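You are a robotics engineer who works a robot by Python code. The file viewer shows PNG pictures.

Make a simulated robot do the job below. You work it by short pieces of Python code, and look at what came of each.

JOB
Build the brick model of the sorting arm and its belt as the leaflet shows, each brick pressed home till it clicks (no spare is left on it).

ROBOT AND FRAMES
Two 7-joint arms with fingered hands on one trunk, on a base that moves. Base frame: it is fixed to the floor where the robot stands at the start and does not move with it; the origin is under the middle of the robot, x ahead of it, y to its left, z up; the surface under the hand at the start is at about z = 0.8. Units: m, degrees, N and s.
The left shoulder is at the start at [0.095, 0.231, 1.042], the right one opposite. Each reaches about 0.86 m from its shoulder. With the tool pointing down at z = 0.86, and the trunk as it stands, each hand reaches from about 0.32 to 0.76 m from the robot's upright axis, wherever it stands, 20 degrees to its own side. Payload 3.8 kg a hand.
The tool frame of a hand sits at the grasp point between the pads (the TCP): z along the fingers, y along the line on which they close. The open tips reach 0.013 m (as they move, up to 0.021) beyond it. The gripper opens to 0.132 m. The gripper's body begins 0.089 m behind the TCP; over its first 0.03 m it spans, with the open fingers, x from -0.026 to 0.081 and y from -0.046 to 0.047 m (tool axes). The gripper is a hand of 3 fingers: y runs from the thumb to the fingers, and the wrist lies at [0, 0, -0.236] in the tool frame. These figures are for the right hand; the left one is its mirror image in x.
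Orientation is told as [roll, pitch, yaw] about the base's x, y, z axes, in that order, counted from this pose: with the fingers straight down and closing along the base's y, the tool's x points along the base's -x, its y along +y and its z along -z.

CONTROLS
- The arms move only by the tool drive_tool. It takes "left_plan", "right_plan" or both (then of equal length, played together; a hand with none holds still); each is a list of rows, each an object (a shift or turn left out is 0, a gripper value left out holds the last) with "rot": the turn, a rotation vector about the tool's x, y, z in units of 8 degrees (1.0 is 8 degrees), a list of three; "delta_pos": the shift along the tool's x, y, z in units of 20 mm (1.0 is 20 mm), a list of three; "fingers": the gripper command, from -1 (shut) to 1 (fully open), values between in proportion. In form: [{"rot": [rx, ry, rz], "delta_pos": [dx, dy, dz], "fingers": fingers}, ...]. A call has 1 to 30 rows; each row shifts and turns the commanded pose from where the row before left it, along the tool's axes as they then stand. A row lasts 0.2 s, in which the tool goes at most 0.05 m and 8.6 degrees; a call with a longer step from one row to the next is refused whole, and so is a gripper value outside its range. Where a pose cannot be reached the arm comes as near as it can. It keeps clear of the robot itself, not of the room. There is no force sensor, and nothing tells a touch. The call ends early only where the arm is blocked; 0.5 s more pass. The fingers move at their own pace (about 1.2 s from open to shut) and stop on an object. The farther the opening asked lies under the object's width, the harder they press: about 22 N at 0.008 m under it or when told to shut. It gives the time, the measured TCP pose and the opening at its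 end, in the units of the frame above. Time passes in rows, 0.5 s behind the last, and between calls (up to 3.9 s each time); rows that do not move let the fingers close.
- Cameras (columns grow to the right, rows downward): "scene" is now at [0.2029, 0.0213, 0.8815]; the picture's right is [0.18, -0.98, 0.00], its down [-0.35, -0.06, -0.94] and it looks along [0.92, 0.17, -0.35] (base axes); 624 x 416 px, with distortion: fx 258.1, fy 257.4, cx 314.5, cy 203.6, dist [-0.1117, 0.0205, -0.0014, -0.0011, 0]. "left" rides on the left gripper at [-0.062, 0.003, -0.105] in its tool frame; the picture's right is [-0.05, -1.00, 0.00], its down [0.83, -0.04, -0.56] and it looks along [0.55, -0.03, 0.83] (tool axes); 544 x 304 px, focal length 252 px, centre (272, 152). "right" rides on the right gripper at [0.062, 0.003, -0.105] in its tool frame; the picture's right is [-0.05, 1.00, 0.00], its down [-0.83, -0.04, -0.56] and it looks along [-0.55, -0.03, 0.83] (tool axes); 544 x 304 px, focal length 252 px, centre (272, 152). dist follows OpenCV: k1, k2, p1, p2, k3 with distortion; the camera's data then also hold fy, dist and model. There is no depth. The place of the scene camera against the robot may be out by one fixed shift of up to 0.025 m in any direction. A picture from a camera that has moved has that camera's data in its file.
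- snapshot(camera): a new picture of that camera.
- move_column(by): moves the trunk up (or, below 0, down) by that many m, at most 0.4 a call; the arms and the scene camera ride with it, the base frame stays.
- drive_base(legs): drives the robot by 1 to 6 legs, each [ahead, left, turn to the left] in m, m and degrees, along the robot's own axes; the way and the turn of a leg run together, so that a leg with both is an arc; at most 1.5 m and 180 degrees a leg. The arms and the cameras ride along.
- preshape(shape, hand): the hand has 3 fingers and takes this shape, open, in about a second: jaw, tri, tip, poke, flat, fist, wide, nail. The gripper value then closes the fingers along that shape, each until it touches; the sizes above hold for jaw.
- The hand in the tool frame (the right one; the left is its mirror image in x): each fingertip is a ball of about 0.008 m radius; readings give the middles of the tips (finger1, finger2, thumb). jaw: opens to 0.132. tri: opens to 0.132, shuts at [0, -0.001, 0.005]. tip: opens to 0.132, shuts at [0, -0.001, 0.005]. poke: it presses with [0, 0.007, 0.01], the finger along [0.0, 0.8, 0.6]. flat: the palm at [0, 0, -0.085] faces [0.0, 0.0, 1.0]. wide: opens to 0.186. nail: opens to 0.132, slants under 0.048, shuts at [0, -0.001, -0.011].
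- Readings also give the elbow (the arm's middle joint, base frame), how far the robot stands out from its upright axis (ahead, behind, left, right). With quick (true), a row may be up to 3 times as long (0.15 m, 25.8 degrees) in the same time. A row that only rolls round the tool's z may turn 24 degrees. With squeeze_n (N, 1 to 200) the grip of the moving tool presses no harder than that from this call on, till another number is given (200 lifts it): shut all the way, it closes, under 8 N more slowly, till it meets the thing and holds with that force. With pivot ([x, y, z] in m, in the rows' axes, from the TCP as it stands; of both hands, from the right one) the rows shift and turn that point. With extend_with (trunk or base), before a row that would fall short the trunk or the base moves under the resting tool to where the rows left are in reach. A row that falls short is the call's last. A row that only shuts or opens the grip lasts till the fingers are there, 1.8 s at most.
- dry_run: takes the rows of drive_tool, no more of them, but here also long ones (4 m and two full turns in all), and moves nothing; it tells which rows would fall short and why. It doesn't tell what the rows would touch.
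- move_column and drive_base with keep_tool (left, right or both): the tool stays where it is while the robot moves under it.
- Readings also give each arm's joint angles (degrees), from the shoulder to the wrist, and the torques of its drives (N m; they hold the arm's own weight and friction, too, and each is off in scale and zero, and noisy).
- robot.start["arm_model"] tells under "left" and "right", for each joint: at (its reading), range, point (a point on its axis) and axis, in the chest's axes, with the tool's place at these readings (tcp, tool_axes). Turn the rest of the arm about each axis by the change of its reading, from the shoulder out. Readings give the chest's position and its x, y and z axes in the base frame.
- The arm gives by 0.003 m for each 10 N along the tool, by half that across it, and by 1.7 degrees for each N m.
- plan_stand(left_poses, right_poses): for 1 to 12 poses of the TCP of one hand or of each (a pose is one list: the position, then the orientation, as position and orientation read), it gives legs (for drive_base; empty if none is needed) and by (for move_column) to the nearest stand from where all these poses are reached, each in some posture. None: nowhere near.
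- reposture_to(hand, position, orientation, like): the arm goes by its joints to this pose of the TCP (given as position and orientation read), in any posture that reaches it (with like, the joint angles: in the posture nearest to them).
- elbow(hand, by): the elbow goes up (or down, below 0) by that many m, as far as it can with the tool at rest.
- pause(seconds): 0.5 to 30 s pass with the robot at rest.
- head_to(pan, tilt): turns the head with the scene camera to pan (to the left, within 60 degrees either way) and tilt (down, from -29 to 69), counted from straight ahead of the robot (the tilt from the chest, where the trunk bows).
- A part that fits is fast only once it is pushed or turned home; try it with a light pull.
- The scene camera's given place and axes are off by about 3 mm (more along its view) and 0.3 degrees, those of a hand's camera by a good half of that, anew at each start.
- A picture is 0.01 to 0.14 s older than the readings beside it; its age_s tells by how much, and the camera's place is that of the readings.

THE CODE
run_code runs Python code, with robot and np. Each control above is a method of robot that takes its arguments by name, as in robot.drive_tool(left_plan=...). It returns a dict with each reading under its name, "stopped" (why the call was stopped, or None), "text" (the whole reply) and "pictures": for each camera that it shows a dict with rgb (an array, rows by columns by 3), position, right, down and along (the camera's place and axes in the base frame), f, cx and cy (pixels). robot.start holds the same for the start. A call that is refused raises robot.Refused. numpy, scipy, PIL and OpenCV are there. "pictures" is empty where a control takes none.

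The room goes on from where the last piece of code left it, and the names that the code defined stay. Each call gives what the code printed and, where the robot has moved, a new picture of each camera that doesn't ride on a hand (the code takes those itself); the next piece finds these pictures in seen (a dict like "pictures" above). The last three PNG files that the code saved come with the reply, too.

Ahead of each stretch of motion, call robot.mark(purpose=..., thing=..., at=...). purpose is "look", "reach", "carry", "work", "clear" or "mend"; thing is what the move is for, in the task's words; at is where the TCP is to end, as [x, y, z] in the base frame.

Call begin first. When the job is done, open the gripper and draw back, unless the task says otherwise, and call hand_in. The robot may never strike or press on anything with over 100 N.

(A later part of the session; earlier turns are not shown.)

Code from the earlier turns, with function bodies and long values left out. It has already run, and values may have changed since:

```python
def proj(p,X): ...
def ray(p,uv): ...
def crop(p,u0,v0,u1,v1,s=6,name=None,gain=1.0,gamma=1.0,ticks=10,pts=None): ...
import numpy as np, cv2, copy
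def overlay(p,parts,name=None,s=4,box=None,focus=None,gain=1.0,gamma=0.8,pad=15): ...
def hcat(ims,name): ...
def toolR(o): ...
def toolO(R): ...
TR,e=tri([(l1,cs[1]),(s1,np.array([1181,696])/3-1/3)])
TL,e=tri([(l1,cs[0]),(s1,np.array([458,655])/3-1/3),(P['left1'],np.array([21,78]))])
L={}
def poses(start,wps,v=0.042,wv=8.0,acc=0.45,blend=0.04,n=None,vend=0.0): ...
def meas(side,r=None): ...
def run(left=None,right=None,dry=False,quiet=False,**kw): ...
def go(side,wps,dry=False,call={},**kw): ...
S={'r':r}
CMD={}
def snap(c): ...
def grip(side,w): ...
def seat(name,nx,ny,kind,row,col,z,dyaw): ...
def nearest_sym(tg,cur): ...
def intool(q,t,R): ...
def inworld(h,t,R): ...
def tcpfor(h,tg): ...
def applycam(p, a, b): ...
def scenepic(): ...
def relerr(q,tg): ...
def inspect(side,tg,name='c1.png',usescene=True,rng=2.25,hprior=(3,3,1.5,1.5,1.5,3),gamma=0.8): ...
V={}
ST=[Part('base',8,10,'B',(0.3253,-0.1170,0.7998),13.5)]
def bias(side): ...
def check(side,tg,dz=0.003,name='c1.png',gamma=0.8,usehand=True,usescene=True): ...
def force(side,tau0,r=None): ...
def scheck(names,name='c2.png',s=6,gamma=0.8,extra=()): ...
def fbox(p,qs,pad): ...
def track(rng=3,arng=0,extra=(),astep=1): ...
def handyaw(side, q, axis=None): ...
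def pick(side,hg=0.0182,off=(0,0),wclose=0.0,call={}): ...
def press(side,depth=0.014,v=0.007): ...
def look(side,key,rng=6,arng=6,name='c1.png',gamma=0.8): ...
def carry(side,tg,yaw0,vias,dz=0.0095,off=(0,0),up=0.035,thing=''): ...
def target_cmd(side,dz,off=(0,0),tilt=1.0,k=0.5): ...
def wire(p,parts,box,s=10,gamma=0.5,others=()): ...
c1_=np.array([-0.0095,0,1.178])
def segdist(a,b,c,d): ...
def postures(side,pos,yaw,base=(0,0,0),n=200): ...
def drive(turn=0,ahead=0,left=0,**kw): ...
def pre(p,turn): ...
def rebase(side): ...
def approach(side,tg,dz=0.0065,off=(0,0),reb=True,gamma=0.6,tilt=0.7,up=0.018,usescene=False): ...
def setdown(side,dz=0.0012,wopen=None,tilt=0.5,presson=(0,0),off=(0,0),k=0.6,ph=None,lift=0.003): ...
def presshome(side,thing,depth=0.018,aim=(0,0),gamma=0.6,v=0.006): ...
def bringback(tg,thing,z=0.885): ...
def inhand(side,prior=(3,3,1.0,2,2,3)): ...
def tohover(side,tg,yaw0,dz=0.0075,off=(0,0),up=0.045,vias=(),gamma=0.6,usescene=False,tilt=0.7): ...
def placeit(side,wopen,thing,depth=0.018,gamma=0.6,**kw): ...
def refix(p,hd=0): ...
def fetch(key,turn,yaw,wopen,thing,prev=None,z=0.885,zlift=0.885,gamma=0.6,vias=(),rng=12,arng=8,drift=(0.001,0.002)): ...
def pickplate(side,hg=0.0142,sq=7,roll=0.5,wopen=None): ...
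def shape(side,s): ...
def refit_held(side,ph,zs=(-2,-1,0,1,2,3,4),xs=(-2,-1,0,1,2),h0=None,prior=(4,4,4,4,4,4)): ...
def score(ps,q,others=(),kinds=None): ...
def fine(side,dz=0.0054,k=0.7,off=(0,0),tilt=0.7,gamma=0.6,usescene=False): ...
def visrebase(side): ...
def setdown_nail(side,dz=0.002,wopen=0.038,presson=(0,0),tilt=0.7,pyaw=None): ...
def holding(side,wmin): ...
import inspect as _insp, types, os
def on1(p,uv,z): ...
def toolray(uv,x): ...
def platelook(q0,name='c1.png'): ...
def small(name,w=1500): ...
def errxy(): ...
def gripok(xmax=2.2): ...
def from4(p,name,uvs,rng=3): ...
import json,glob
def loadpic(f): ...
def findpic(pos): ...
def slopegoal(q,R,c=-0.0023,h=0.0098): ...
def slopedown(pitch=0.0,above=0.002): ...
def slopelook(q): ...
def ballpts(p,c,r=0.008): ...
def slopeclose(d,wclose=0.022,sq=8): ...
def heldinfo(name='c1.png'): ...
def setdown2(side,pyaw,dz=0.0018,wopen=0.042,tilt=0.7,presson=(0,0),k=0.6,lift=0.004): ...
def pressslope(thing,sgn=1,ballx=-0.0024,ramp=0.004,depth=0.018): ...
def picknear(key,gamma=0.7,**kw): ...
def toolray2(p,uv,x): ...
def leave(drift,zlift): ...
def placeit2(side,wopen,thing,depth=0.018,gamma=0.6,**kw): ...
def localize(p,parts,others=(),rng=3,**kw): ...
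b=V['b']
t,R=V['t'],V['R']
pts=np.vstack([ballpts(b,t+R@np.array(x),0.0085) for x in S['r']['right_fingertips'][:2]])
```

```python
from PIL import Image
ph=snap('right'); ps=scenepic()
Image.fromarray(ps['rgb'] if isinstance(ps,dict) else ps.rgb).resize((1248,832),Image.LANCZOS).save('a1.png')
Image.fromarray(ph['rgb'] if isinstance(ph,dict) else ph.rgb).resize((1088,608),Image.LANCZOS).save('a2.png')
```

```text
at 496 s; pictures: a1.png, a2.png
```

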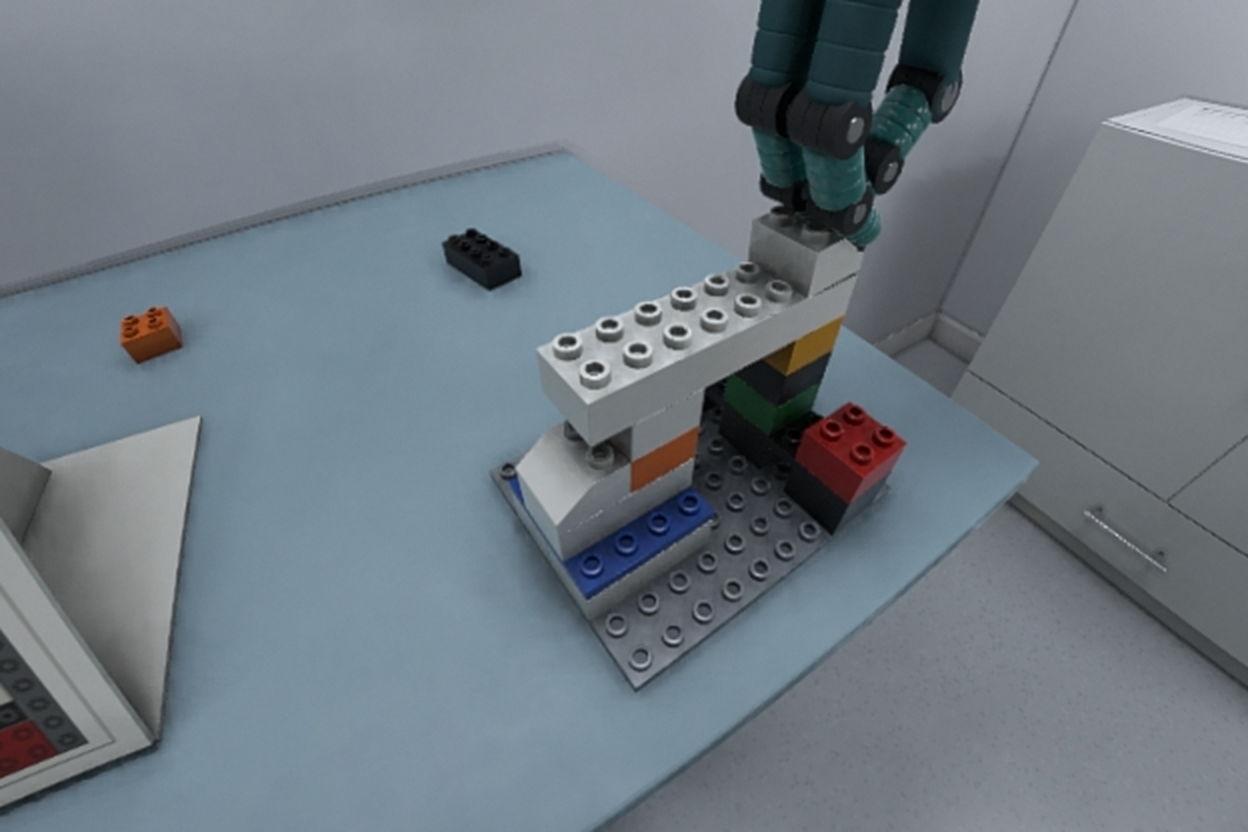

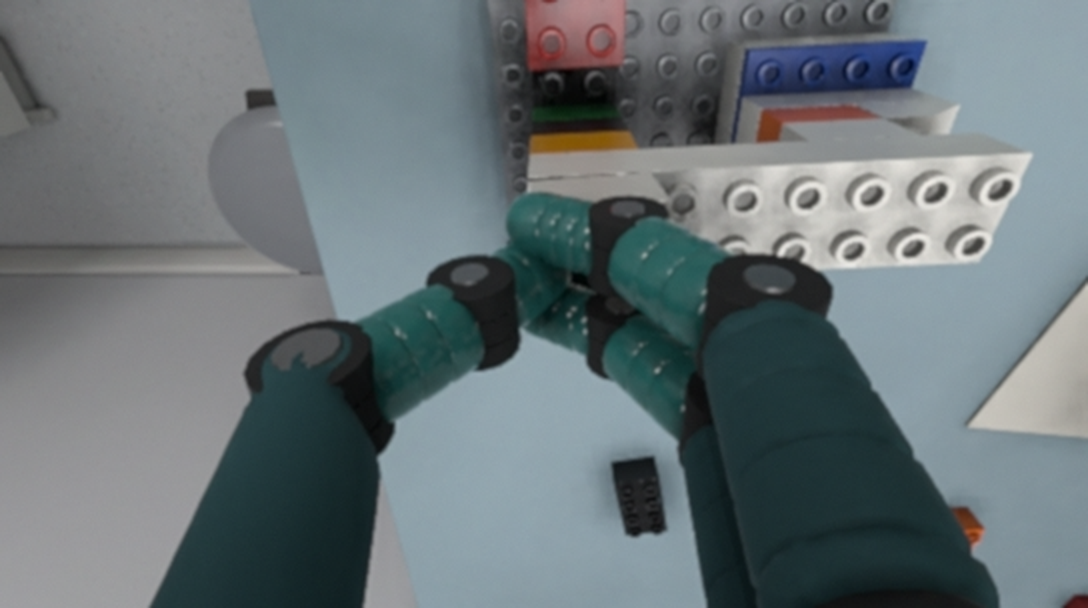

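```python
c=CMD['right']
robot.mark(purpose="mend", thing="white slope on the arm's end", at=[float(c[0][0]),float(c[0][1]),0.952])
go('right',[(c[0]+[0,-0.0005,0.008],None,None),([c[0][0],c[0][1]+0.004,0.952],None,None)],v=0.015,blend=0.002)
print(S['r']['right_fingertips'],meas('right')[0])
track(rng=18,arng=3)
print(ST[0].t, ST[0].R[:,0])
ps=scenepic(); ph=snap('right')
tg=seat('s1',2,2,'s',3.5,7.5,0.1024,-90)
hcat([overlay(ps,ST+[tg],None,3,focus=ST+[tg],pad=20),overlay(ph,ST+[tg],None,2,box=[100,0,544,304])],'c1.png'); small('c1.png',1800)
```

```text
right t=497.5 pos [0.3326, -0.169, 0.9525] ori [-0.1, 0.1, 14.8] w 0.0 | meas-cmd mm [-0.3  0.7  0.5] deg [-0.1  0.1  0.2] | elbow [0.2631, -0.4562, 1.1724] q [76.2, 63.2, -60.4, 130.2, 89.2, -93.0, -22.8] 
[[0.0121, 0.0015, 0.0026], [-0.0124, 0.0007, 0.0022], [0.0007, -0.0023, 0.0025]] [ 0.3326 -0.169   0.9525]
 plate now base t=[ 0.3164 -0.1138  0.7998] yaw=14.41 tilt=[0. 0.] moved [-5.4 14.3  0. ] -0.16
[ 0.31636155 -0.1137745   0.7998    ] [0.9685594 0.2487824 0.       ]
at 497 s; pictures: scene, c1.png
```

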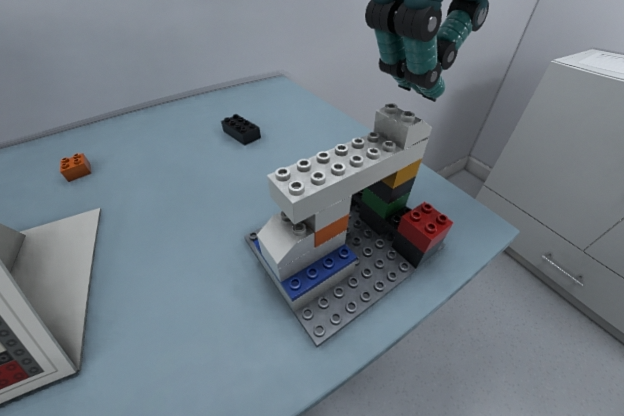

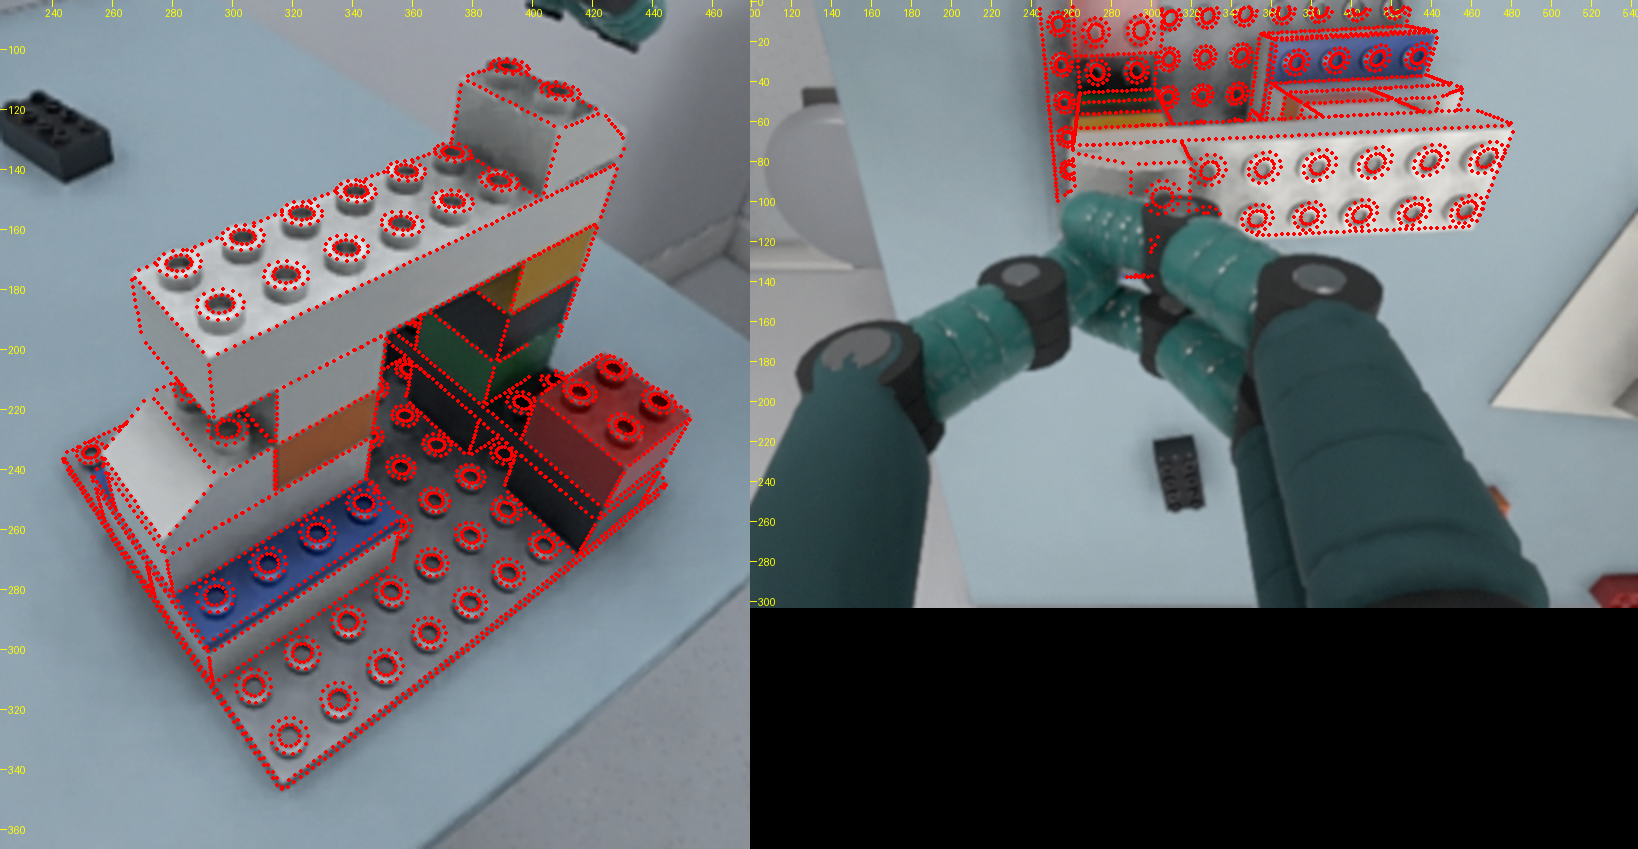

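```python
V['tg']=tg
q=check('right',tg,gamma=0.9,name='c3.png')
b=V['b']; a=V['a']
hcat([crop(b,365,90,445,180,12,None,1.0,1.0,0),crop(a,245,50,345,120,10,None,1.0,1.0,0)],'c1.png'); small('c1.png',1900); small('c3.png',1500)
```

```text
CHECK s1 z0 0.5 err mm [0.04 0.13 0.33] deg [-0.64  1.24  0.16] | tcp above seat [ 2.4 -8.4 42.9] tcp(vis)-cmd [-0.2  1.9 -0.9]
at 497 s; pictures: c3.png, c1.png
```

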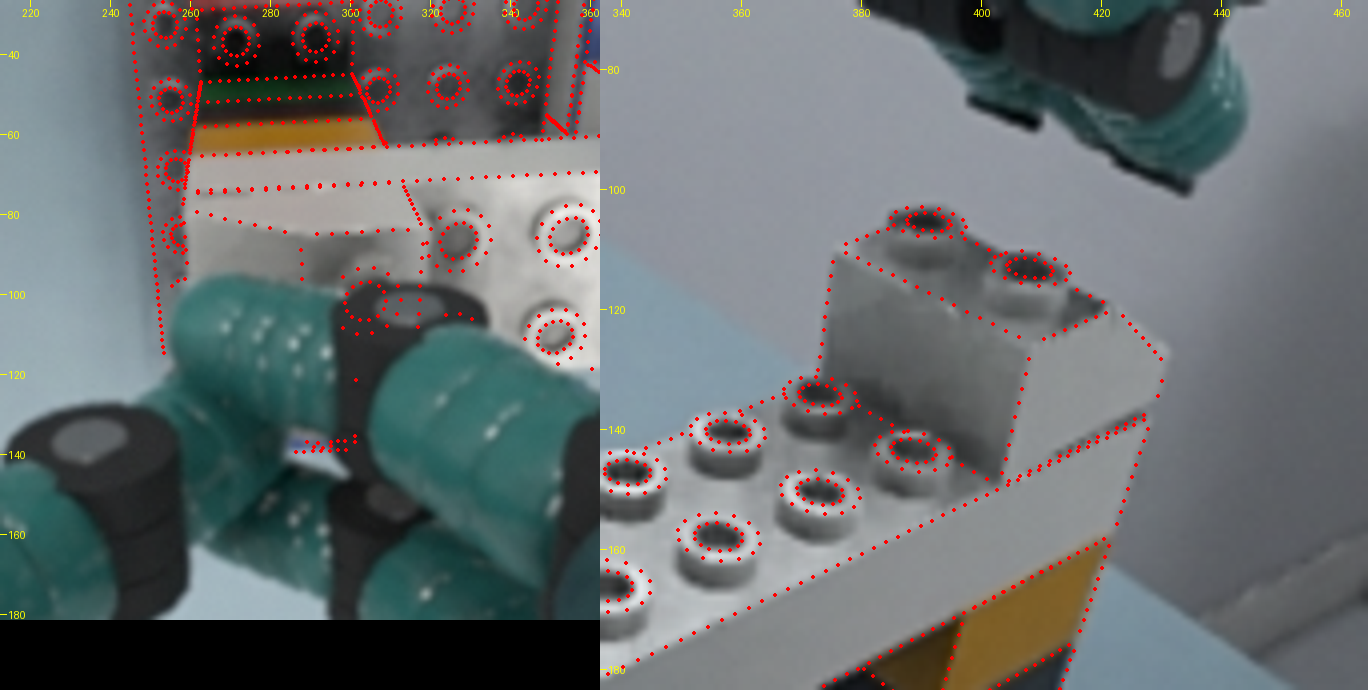

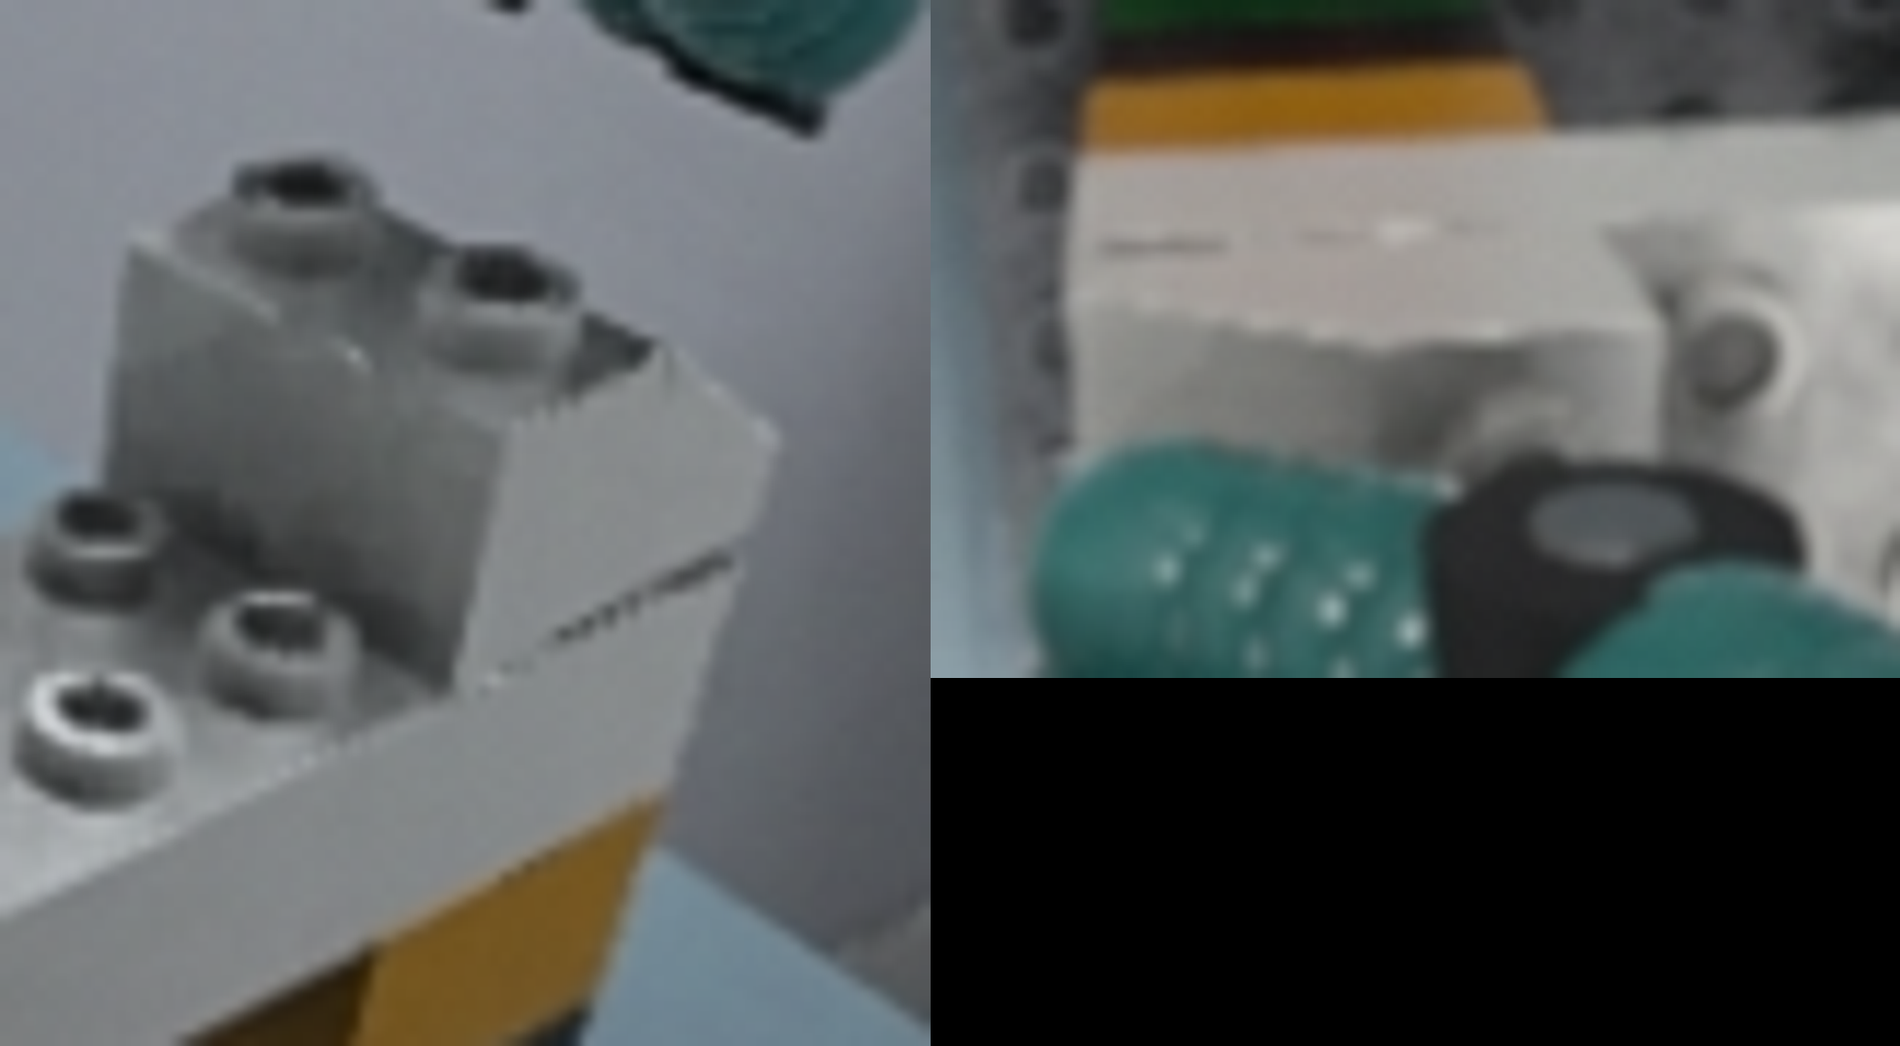

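```python
c=CMD['right']; y1=14.41-180
ex=tg.R[:,0]; print('ex',ex)
R1=toolR([0,0,y1])
pw=tg.t+ex*(-0.003)-R1@np.array([0,0.0011,0]); off=V['t']-c[0]
pw=np.r_[(pw-off*0.5)[:2],tg.t[2]+0.0415]
print(pw,c[0])
ps_=poses(c,[(c[0],14.5-90,None),(pw,y1,None)],blend=0.01)
print(len(ps_),[round(toolO(p[1])[2],1) for p in ps_])
r=run(right=ps_,dry=True); print(r if not isinstance(r,dict) else r['text'])
```

```text
ex [ 0.2487824 -0.9685594  0.       ]
[ 0.32740652 -0.15724829  0.9497    ] [ 0.33294019 -0.16974748  0.952     ]
25 [np.float64(11.7), np.float64(5.4), np.float64(-2.5), np.float64(-10.4), np.float64(-18.3), np.float64(-26.3), np.float64(-34.2), np.float64(-42.1), np.float64(-50.0), np.float64(-58.0), np.float64(-65.9), np.float64(-73.8), np.float64(-81.7), np.float64(-89.7), np.float64(-97.6), np.float64(-105.5), np.float64(-113.4), np.float64(-121.4), np.float64(-129.3), np.float64(-137.2), np.float64(-145.1), np.float64(-153.0), np.float64(-159.3), np.float64(-163.4), np.float64(-165.6)]
dry N=25: every row is in reach
right fingertips at the last pose, as now bent (base frame): [[0.339, -0.153, 0.947], [0.316, -0.159, 0.947], [0.327, -0.153, 0.948]]
every row is in reach
right fingertips at the last pose, as now bent (base frame): [[0.339, -0.153, 0.947], [0.316, -0.159, 0.947], [0.327, -0.153, 0.948]]
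at 497 s; pictures: scene
```

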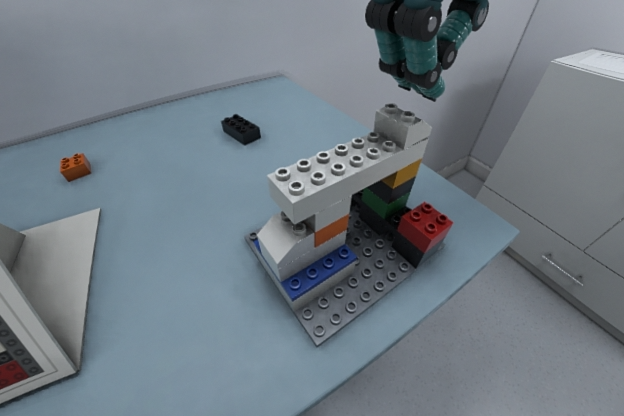

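```python
robot.mark(purpose="mend", thing="white slope on the arm's end", at=[float(x) for x in pw])
run(right=ps_)
print(S['r']['right_fingertips'])
q=check('right',tg,gamma=0.9,name='c1.png'); small('c1.png')
```

```text
right t=502.8 pos [0.3272, -0.1571, 0.9521] ori [-0.2, 0.0, -165.4] w 0.0 | meas-cmd mm [-0.2  0.1  2.4] deg [0.2 0.1 0.2] | elbow [0.27, -0.45, 1.1604] q [74.6, 60.1, -58.7, 130.6, 87.9, -95.0, 159.8] 
[[0.0121, 0.0015, 0.0026], [-0.0124, 0.0007, 0.0022], [0.0007, -0.0023, 0.0025]]
 CHECK s1 z0 0.5 err mm [-0.4   0.18  1.33] deg [-3.37  0.6  -0.32] | tcp above seat [-3.1  2.9 41.1] tcp(vis)-cmd [-2.8 -1.  -0.4]
at 503 s; pictures: scene, c1.png
```

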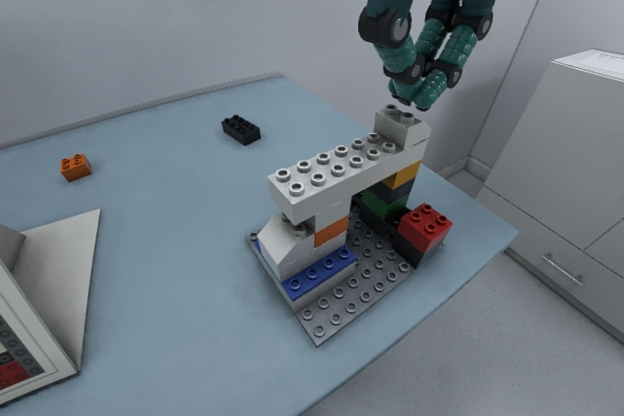

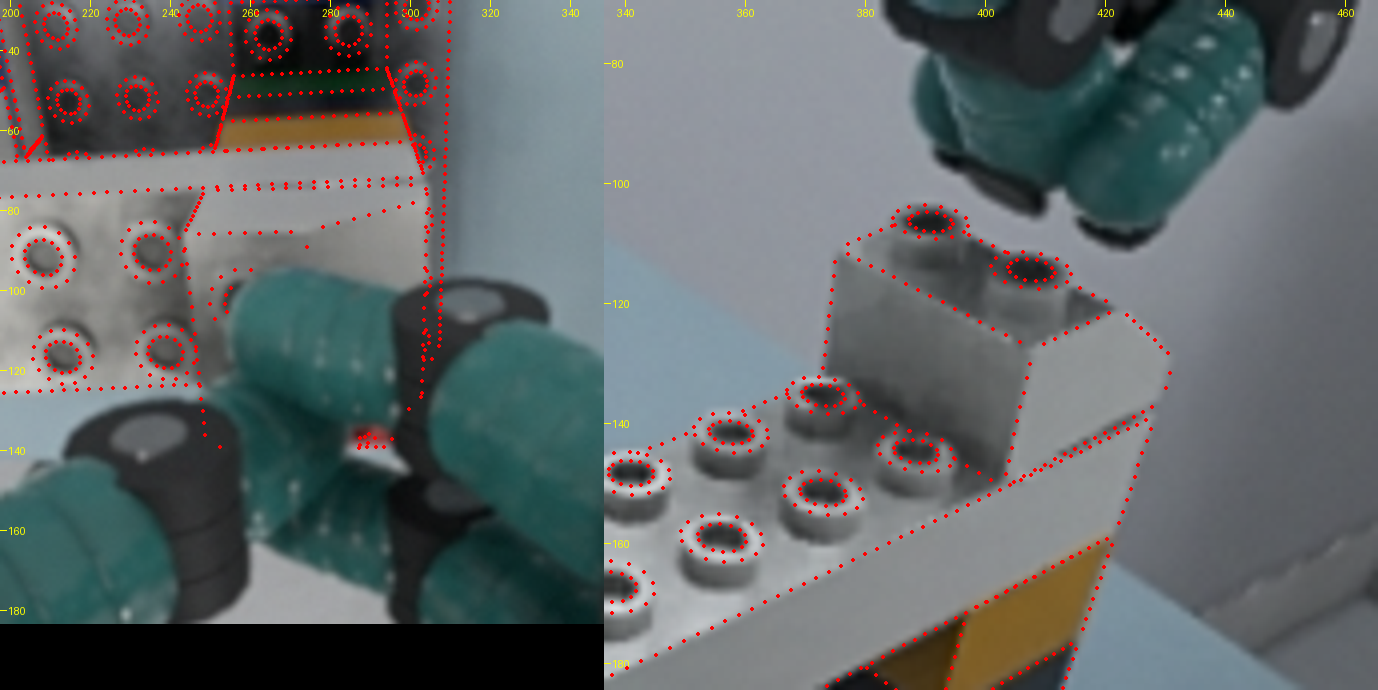

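```python
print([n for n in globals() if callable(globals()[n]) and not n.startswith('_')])
b=V['b']; a=V['a']
tips=np.array(S['r']['right_fingertips'])
def ballpts(t,R,cam):
    out=[]
    for f in tips:
        cw=t+R@f; d=cw-cam['position']; d/=np.linalg.norm(d); e1=np.cross(d,[0,0,1]); e1/=np.linalg.norm(e1); e2=np.cross(d,e1)
        out+=[cw+0.008*(np.cos(k)*e1+np.sin(k)*e2) for k in np.linspace(0,2*np.pi,36,endpoint=False)]
    return np.array(out)
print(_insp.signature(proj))
```

```text
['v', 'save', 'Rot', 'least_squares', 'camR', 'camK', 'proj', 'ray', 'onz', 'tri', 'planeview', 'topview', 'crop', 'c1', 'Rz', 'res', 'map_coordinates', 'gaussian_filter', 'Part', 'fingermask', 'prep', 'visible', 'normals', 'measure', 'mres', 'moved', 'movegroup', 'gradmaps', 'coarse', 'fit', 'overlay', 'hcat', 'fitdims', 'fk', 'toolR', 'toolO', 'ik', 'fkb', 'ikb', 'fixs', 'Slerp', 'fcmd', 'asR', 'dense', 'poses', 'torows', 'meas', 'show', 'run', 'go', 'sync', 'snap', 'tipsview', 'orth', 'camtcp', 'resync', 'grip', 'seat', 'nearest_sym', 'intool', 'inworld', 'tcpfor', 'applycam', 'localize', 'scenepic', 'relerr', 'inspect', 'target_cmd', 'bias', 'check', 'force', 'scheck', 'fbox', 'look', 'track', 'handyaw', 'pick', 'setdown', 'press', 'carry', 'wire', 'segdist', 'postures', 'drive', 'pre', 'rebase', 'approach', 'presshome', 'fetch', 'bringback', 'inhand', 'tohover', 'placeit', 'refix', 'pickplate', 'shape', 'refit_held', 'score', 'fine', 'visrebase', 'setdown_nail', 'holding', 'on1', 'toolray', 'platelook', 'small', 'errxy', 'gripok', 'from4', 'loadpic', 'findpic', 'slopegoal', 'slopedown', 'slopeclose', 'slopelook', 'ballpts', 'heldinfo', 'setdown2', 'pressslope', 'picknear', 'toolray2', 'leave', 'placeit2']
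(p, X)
at 503 s; pictures: none, as the robot has not moved
```

```python
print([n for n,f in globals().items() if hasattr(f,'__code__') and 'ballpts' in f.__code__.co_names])
from PIL import ImageDraw
def showpts(p,X,box,s,g=0.8):
    im=crop(p,*box,s,None,1.0,g,0); im=im if isinstance(im,Image.Image) else Image.fromarray(im); d=ImageDraw.Draw(im)
    for u in np.atleast_2d(proj(p,X))[:,:2]:
        x=(u[0]+0.5-box[0])*s; y=(u[1]+0.5-box[1])*s; d.ellipse([x-2,y-2,x+2,y+2],fill=(255,0,0))
    return im
hcat([showpts(b,ballpts(V['t'],V['R'],b),(370,65,450,130),12),showpts(a,ballpts(V['t'],V['R'],a),(220,80,320,170),8)],'c1.png'); small('c1.png',1800)
print(proj(b,V['t'][None]))
```

```text
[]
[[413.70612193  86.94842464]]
at 503 s; pictures: c1.png
```

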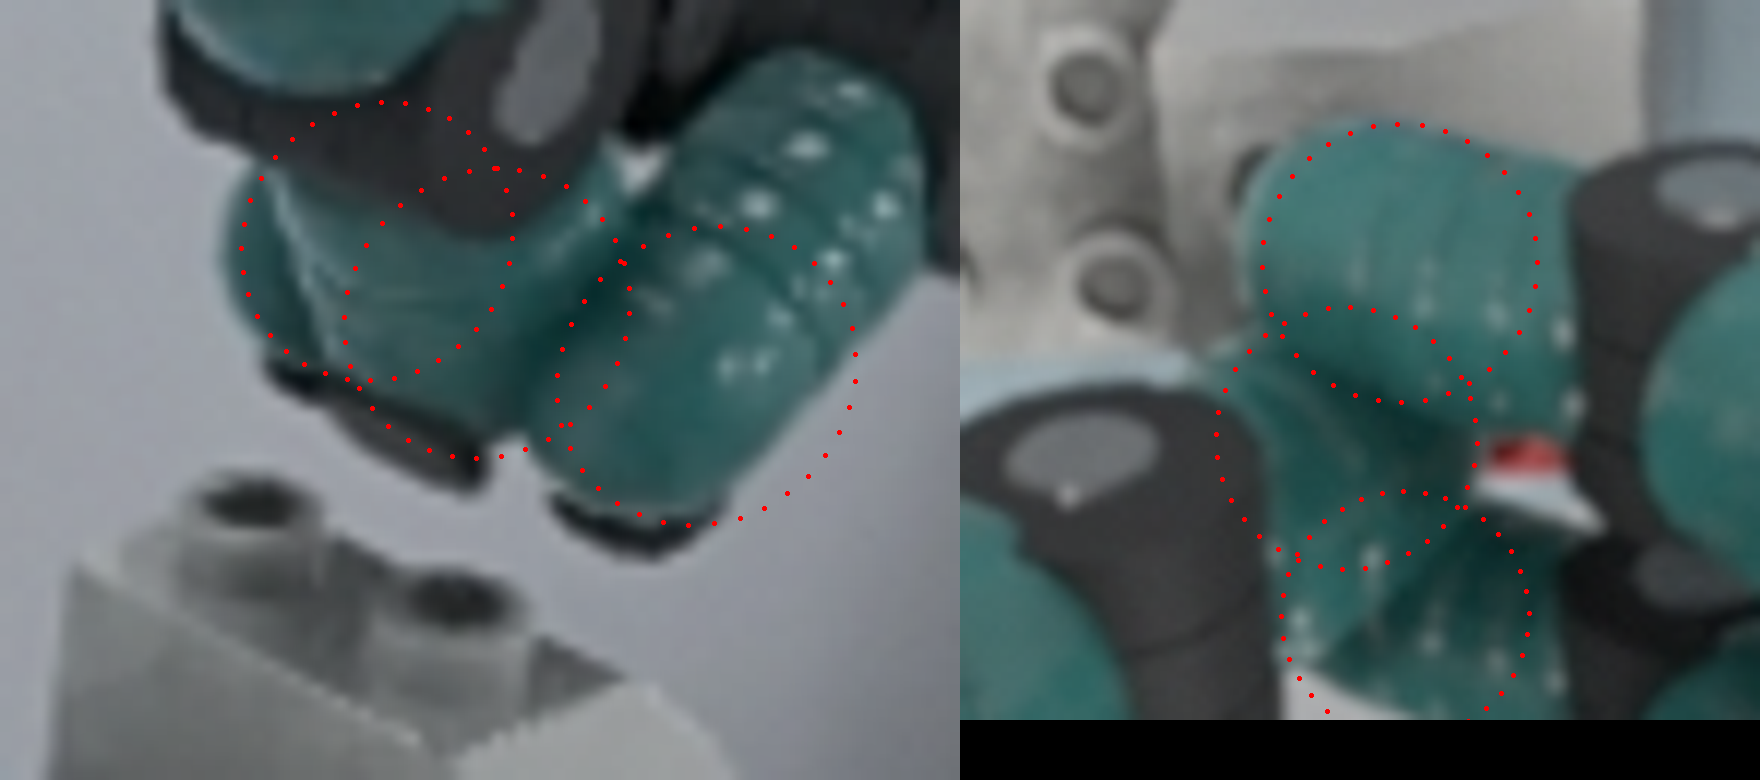

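```python
q=pressslope("white slope on the arm's end",ballx=-0.0032,ramp=0.0032,depth=0.018)
b=V['b']; a=V['a']
hcat([crop(b,365,70,455,170,9,None,1.0,1.0,0),crop(a,220,50,330,150,8,None,1.0,1.0,0)],'c2.png'); small('c1.png'); small('c2.png',1700)
```

```text
recentre [ 2.3  2.1 -0. ]
right t=504.5 pos [0.33, -0.1546, 0.9431] ori [-0.4, 0.6, -165.2] w 0.0 | meas-cmd mm [-0.5  3.6 16.7] deg [ 0.5 -0.5  0.4] | elbow [0.2713, -0.4465, 1.1585] q [73.6, 59.7, -59.2, 129.9, 86.1, -94.2, 158.9] 
 force [-5.1 -1.  41.5] [[0.0123, 0.0009, 0.0017], [-0.0119, 0.0008, 0.0021], [0.0001, -0.0014, 0.0007]]
 CHECK s1 z0 0.5 err mm [-0.13 -0.09  0.31] deg [-0.24  0.46 -0.13] | tcp above seat [ 0.1  4.2 34. ] tcp(vis)-cmd [-3.1  2.  15.8]
at 505 s; pictures: scene, c1.png, c2.png
```

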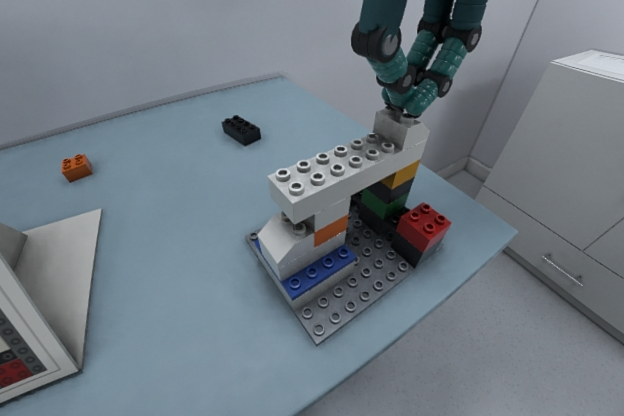

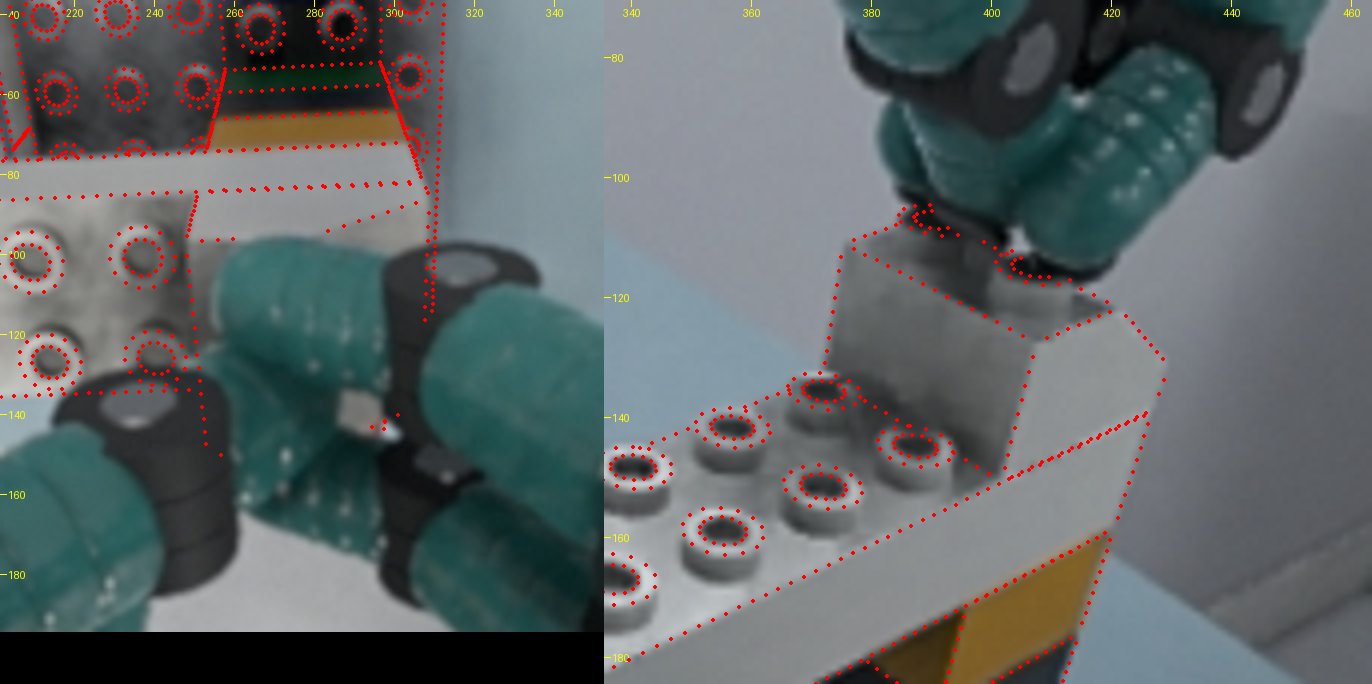

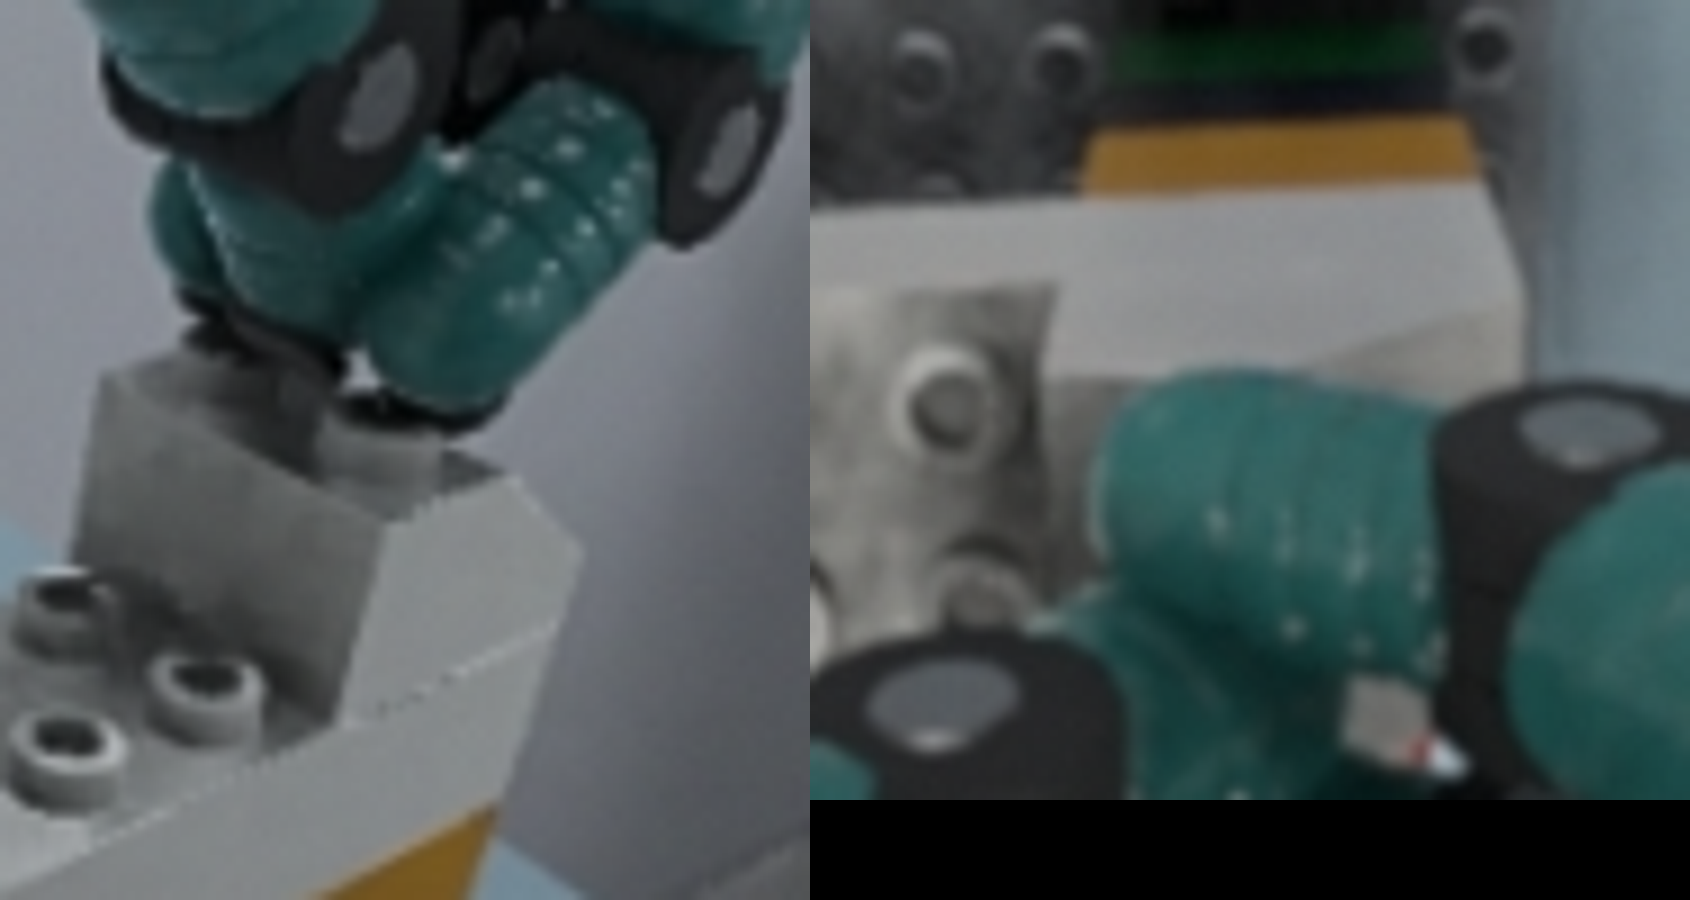

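```python
N=6
ims=[scenepic() for _ in range(N)]
b2=dict(b); b2['rgb']=np.mean([np.asarray(i['rgb'],float) for i in ims],0).round().astype(np.uint8)
hcat([crop(b2,395,120,440,165,14,None,1.3,1.0,0),crop(b2,305,180,355,230,13,None,1.3,1.0,0),crop(b2,272,235,322,285,13,None,1.3,1.0,0)],'c2.png'); small('c2.png',1900)
```

```text
at 505 s; pictures: c2.png
```

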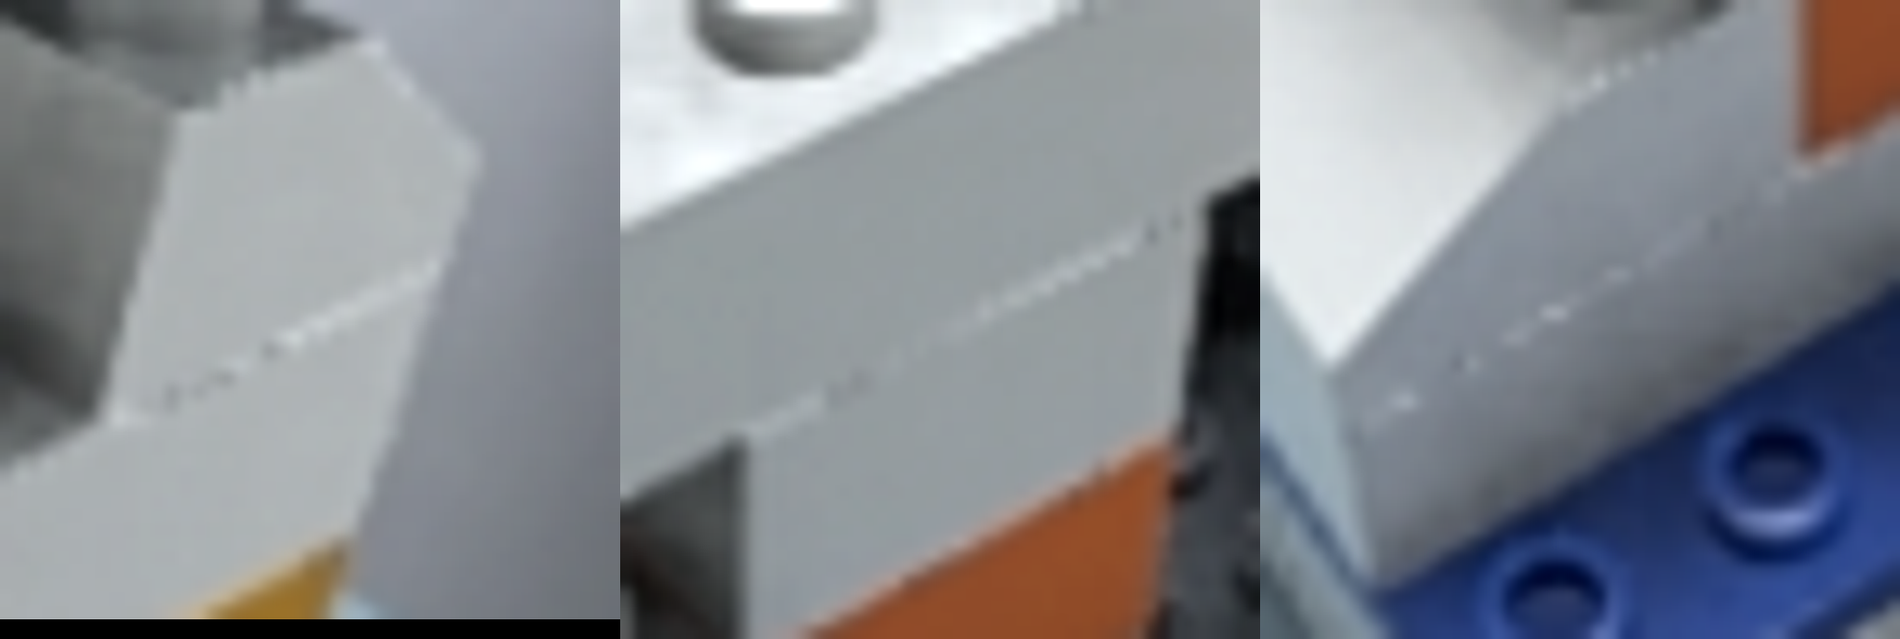

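```python
ST.append(V['tg'])
print({k:(np.round(v_.t,4),round(float(np.degrees(np.arctan2(v_.R[1,0],v_.R[0,0]))),1)) for k,v_ in L.items()})
print(S['r']['text'] if 'text' in S['r'] else S['r'].keys())
```

```text
{'wA': (array([0.296 , 0.0244, 0.8   ]), 26.6), 'wB': (array([ 0.5843, -0.162 ,  0.8   ]), -39.3), 'wC': (array([0.6746, 0.0145, 0.8   ]), 15.0), 'k1': (array([ 0.3293, -0.2501,  0.8   ]), -9.0), 'k2': (array([ 0.6692, -0.0569,  0.7998]), 52.7), 'k3': (array([0.649, 0.184, 0.8  ]), 41.0), 'kp': (array([0.6703, 0.1105, 0.7997]), 14.1), 'bp': (array([0.6675, 0.2324, 0.7998]), 12.9), 'red': (array([ 0.6572, -0.1765,  0.8   ]), 2.0), 'blue': (array([ 0.7248, -0.1619,  0.8   ]), 32.1), 's2': (array([ 0.741 , -0.0501,  0.7998]), 23.6), 'o1': (array([ 0.438 , -0.0952,  0.8   ]), 21.9), 'o2': (array([0.5629, 0.1938, 0.7998]), 17.2), 'w22': (array([ 0.5073, -0.1512,  0.7998]), 81.5), 'w28': (array([0.4532, 0.0476, 0.8   ]), 33.0), 'k24': (array([ 0.5668, -0.0545,  0.8   ]), 23.6), 'green': (array([0.5789, 0.3712, 0.7998]), 150.7), 'yellow': (array([0.2329, 0.1543, 0.7998]), 4.8), 's1': (array([0.213 , 0.222 , 0.7998]), 37.2), 'k5': (array([0.587 , 0.4724, 0.7998]), -158.2), 'k4': (array([0.52  , 0.307 , 0.7998]), 26.0)}
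clock: 504.5
left_position: [0.4376, 0.2676, 1.2451]
left_orientation: [-0.2, 0.2, -0.6]
left_width: 0.1319
left_shape: jaw
left_fingertips: [[-0.0118, 0.0741, 0.0048], [0.0114, 0.0745, 0.0047], [0.0007, -0.0747, 0.0044]]
left_joint angles: [116.6, 72.5, -69.6, 85.6, -65.2, 114.7, -44.5]
left_joint torques: [13.74, -0.25, 6.43, -0.21, -0.05, 0.18, 0.04]
left_elbow: [0.2363, 0.4388, 1.3464]
right_position: [0.33, -0.1546, 0.9431]
right_orientation: [-0.4, 0.6, -165.2]
right_width: 0.0
right_shape: jaw
right_fingertips: [[0.0123, 0.0009, 0.0017], [-0.0119, 0.0008, 0.0021], [0.0001, -0.0014, 0.0007]]
right_joint angles: [73.6, 59.7, -59.2, 129.9, 86.1, -94.2, 158.9]
right_joint torques: [-0.66, 3.3, -4.07, -1.4, -1.19, 0.3, 0.09]
right_elbow: [0.2713, -0.4465, 1.1585]
right joints allow a turn about the tool's z of: [10.0, -330.0]
trunk travel left (down, up): [-0.476, 0.005]
robot x, y, heading: [0.0015, 0.0031, -0.3]
stands out: [0.521, 0.28, 0.511, 0.511]
chest position: [-0.0141, 0.0005, 1.1805]
chest axes: [[0.9897, -0.0115, -0.1429], [0.0115, 0.9999, -0.0004], [0.1429, -0.0012, 0.9897]]
head pan, tilt: [-19.9, 44.9]
at 505 s; pictures: none, as the robot has not moved
```

```python
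print(TL,TR,c1_,S['r']['chest position'])
for hd in (70,76,82,88,94):
    for yw in (21.8,111.8):
        o=postures('right',[0.587,0.4724,0.818],yw,base=(0.0015,0.003,hd))
        if not o: print(hd,yw,'none'); continue
        sel=o[::max(1,len(o)//5)]+[o[-1]]
        print(hd,yw,[(round(a[0],3),np.round(a[1],2).tolist()) for a in sel])
import os,glob
print(sorted(glob.glob('*'))[:60], len(glob.glob('*')))
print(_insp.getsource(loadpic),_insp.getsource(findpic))
```

```text
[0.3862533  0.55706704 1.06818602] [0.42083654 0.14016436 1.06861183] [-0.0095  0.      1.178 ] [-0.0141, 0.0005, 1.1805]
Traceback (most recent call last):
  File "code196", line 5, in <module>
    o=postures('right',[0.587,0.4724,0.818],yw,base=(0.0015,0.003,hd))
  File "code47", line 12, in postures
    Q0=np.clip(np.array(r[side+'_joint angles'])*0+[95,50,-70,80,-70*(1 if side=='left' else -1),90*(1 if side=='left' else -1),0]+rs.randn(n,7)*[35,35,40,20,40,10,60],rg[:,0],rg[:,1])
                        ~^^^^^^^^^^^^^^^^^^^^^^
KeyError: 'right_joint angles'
at 505 s; pictures: none, as the robot has not moved
```

```python
r=S['r']
for hd in (70,76,82,88,94):
    for yw in (21.8,111.8):
        o=postures('right',[0.587,0.4724,0.818],yw,base=(0.0015,0.003,hd))
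        if not o: print(hd,yw,'none'); continue
        sel=o[::max(1,len(o)//5)]+[o[-1]]
        print(hd,yw,[(round(float(a[0]),3),np.round(a[1],2).tolist()) for a in sel])
import os,glob
print(sorted(glob.glob('*'))[:60], len(glob.glob('*')))
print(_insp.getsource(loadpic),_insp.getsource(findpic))
```

```text
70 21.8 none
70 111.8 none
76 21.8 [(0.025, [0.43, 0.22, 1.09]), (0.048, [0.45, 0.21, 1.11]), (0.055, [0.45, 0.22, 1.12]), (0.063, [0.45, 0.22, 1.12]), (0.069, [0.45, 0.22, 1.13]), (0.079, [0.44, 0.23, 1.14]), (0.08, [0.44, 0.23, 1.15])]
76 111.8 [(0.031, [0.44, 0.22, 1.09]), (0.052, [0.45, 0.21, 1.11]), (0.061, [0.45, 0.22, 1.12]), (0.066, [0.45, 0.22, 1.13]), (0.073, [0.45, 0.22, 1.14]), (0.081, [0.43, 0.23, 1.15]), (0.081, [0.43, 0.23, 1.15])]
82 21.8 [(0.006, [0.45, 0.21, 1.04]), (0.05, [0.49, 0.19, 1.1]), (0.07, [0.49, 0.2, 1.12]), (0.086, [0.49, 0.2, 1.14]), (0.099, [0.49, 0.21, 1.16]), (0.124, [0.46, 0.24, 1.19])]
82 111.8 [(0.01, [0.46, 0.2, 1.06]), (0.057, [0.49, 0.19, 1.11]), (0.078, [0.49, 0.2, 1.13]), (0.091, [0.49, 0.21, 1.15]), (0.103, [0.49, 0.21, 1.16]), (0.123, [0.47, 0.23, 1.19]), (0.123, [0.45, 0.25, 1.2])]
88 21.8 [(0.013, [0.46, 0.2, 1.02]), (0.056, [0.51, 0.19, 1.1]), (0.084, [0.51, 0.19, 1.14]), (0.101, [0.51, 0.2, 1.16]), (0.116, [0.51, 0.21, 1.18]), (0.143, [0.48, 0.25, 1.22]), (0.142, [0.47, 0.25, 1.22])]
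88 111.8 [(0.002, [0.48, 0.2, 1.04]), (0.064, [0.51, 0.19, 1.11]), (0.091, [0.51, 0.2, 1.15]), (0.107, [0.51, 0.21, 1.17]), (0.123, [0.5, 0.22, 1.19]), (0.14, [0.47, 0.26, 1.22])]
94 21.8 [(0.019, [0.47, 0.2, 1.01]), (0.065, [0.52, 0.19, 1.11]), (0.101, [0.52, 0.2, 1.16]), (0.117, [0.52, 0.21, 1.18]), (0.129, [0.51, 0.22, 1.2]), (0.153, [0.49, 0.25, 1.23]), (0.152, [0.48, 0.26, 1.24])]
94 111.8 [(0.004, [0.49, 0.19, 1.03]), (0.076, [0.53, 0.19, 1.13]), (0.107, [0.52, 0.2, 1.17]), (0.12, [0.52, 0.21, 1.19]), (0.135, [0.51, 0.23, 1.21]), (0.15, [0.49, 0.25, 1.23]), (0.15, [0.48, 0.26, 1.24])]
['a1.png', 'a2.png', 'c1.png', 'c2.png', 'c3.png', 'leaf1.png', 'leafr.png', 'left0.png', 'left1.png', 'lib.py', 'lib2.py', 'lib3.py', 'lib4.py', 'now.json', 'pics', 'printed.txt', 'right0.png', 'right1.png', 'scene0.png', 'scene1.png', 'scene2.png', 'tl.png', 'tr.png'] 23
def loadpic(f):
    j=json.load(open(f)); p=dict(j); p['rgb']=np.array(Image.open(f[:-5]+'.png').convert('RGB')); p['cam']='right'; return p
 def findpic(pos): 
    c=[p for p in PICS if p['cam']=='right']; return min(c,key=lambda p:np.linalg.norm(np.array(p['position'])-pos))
at 505 s; pictures: none, as the robot has not moved
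```

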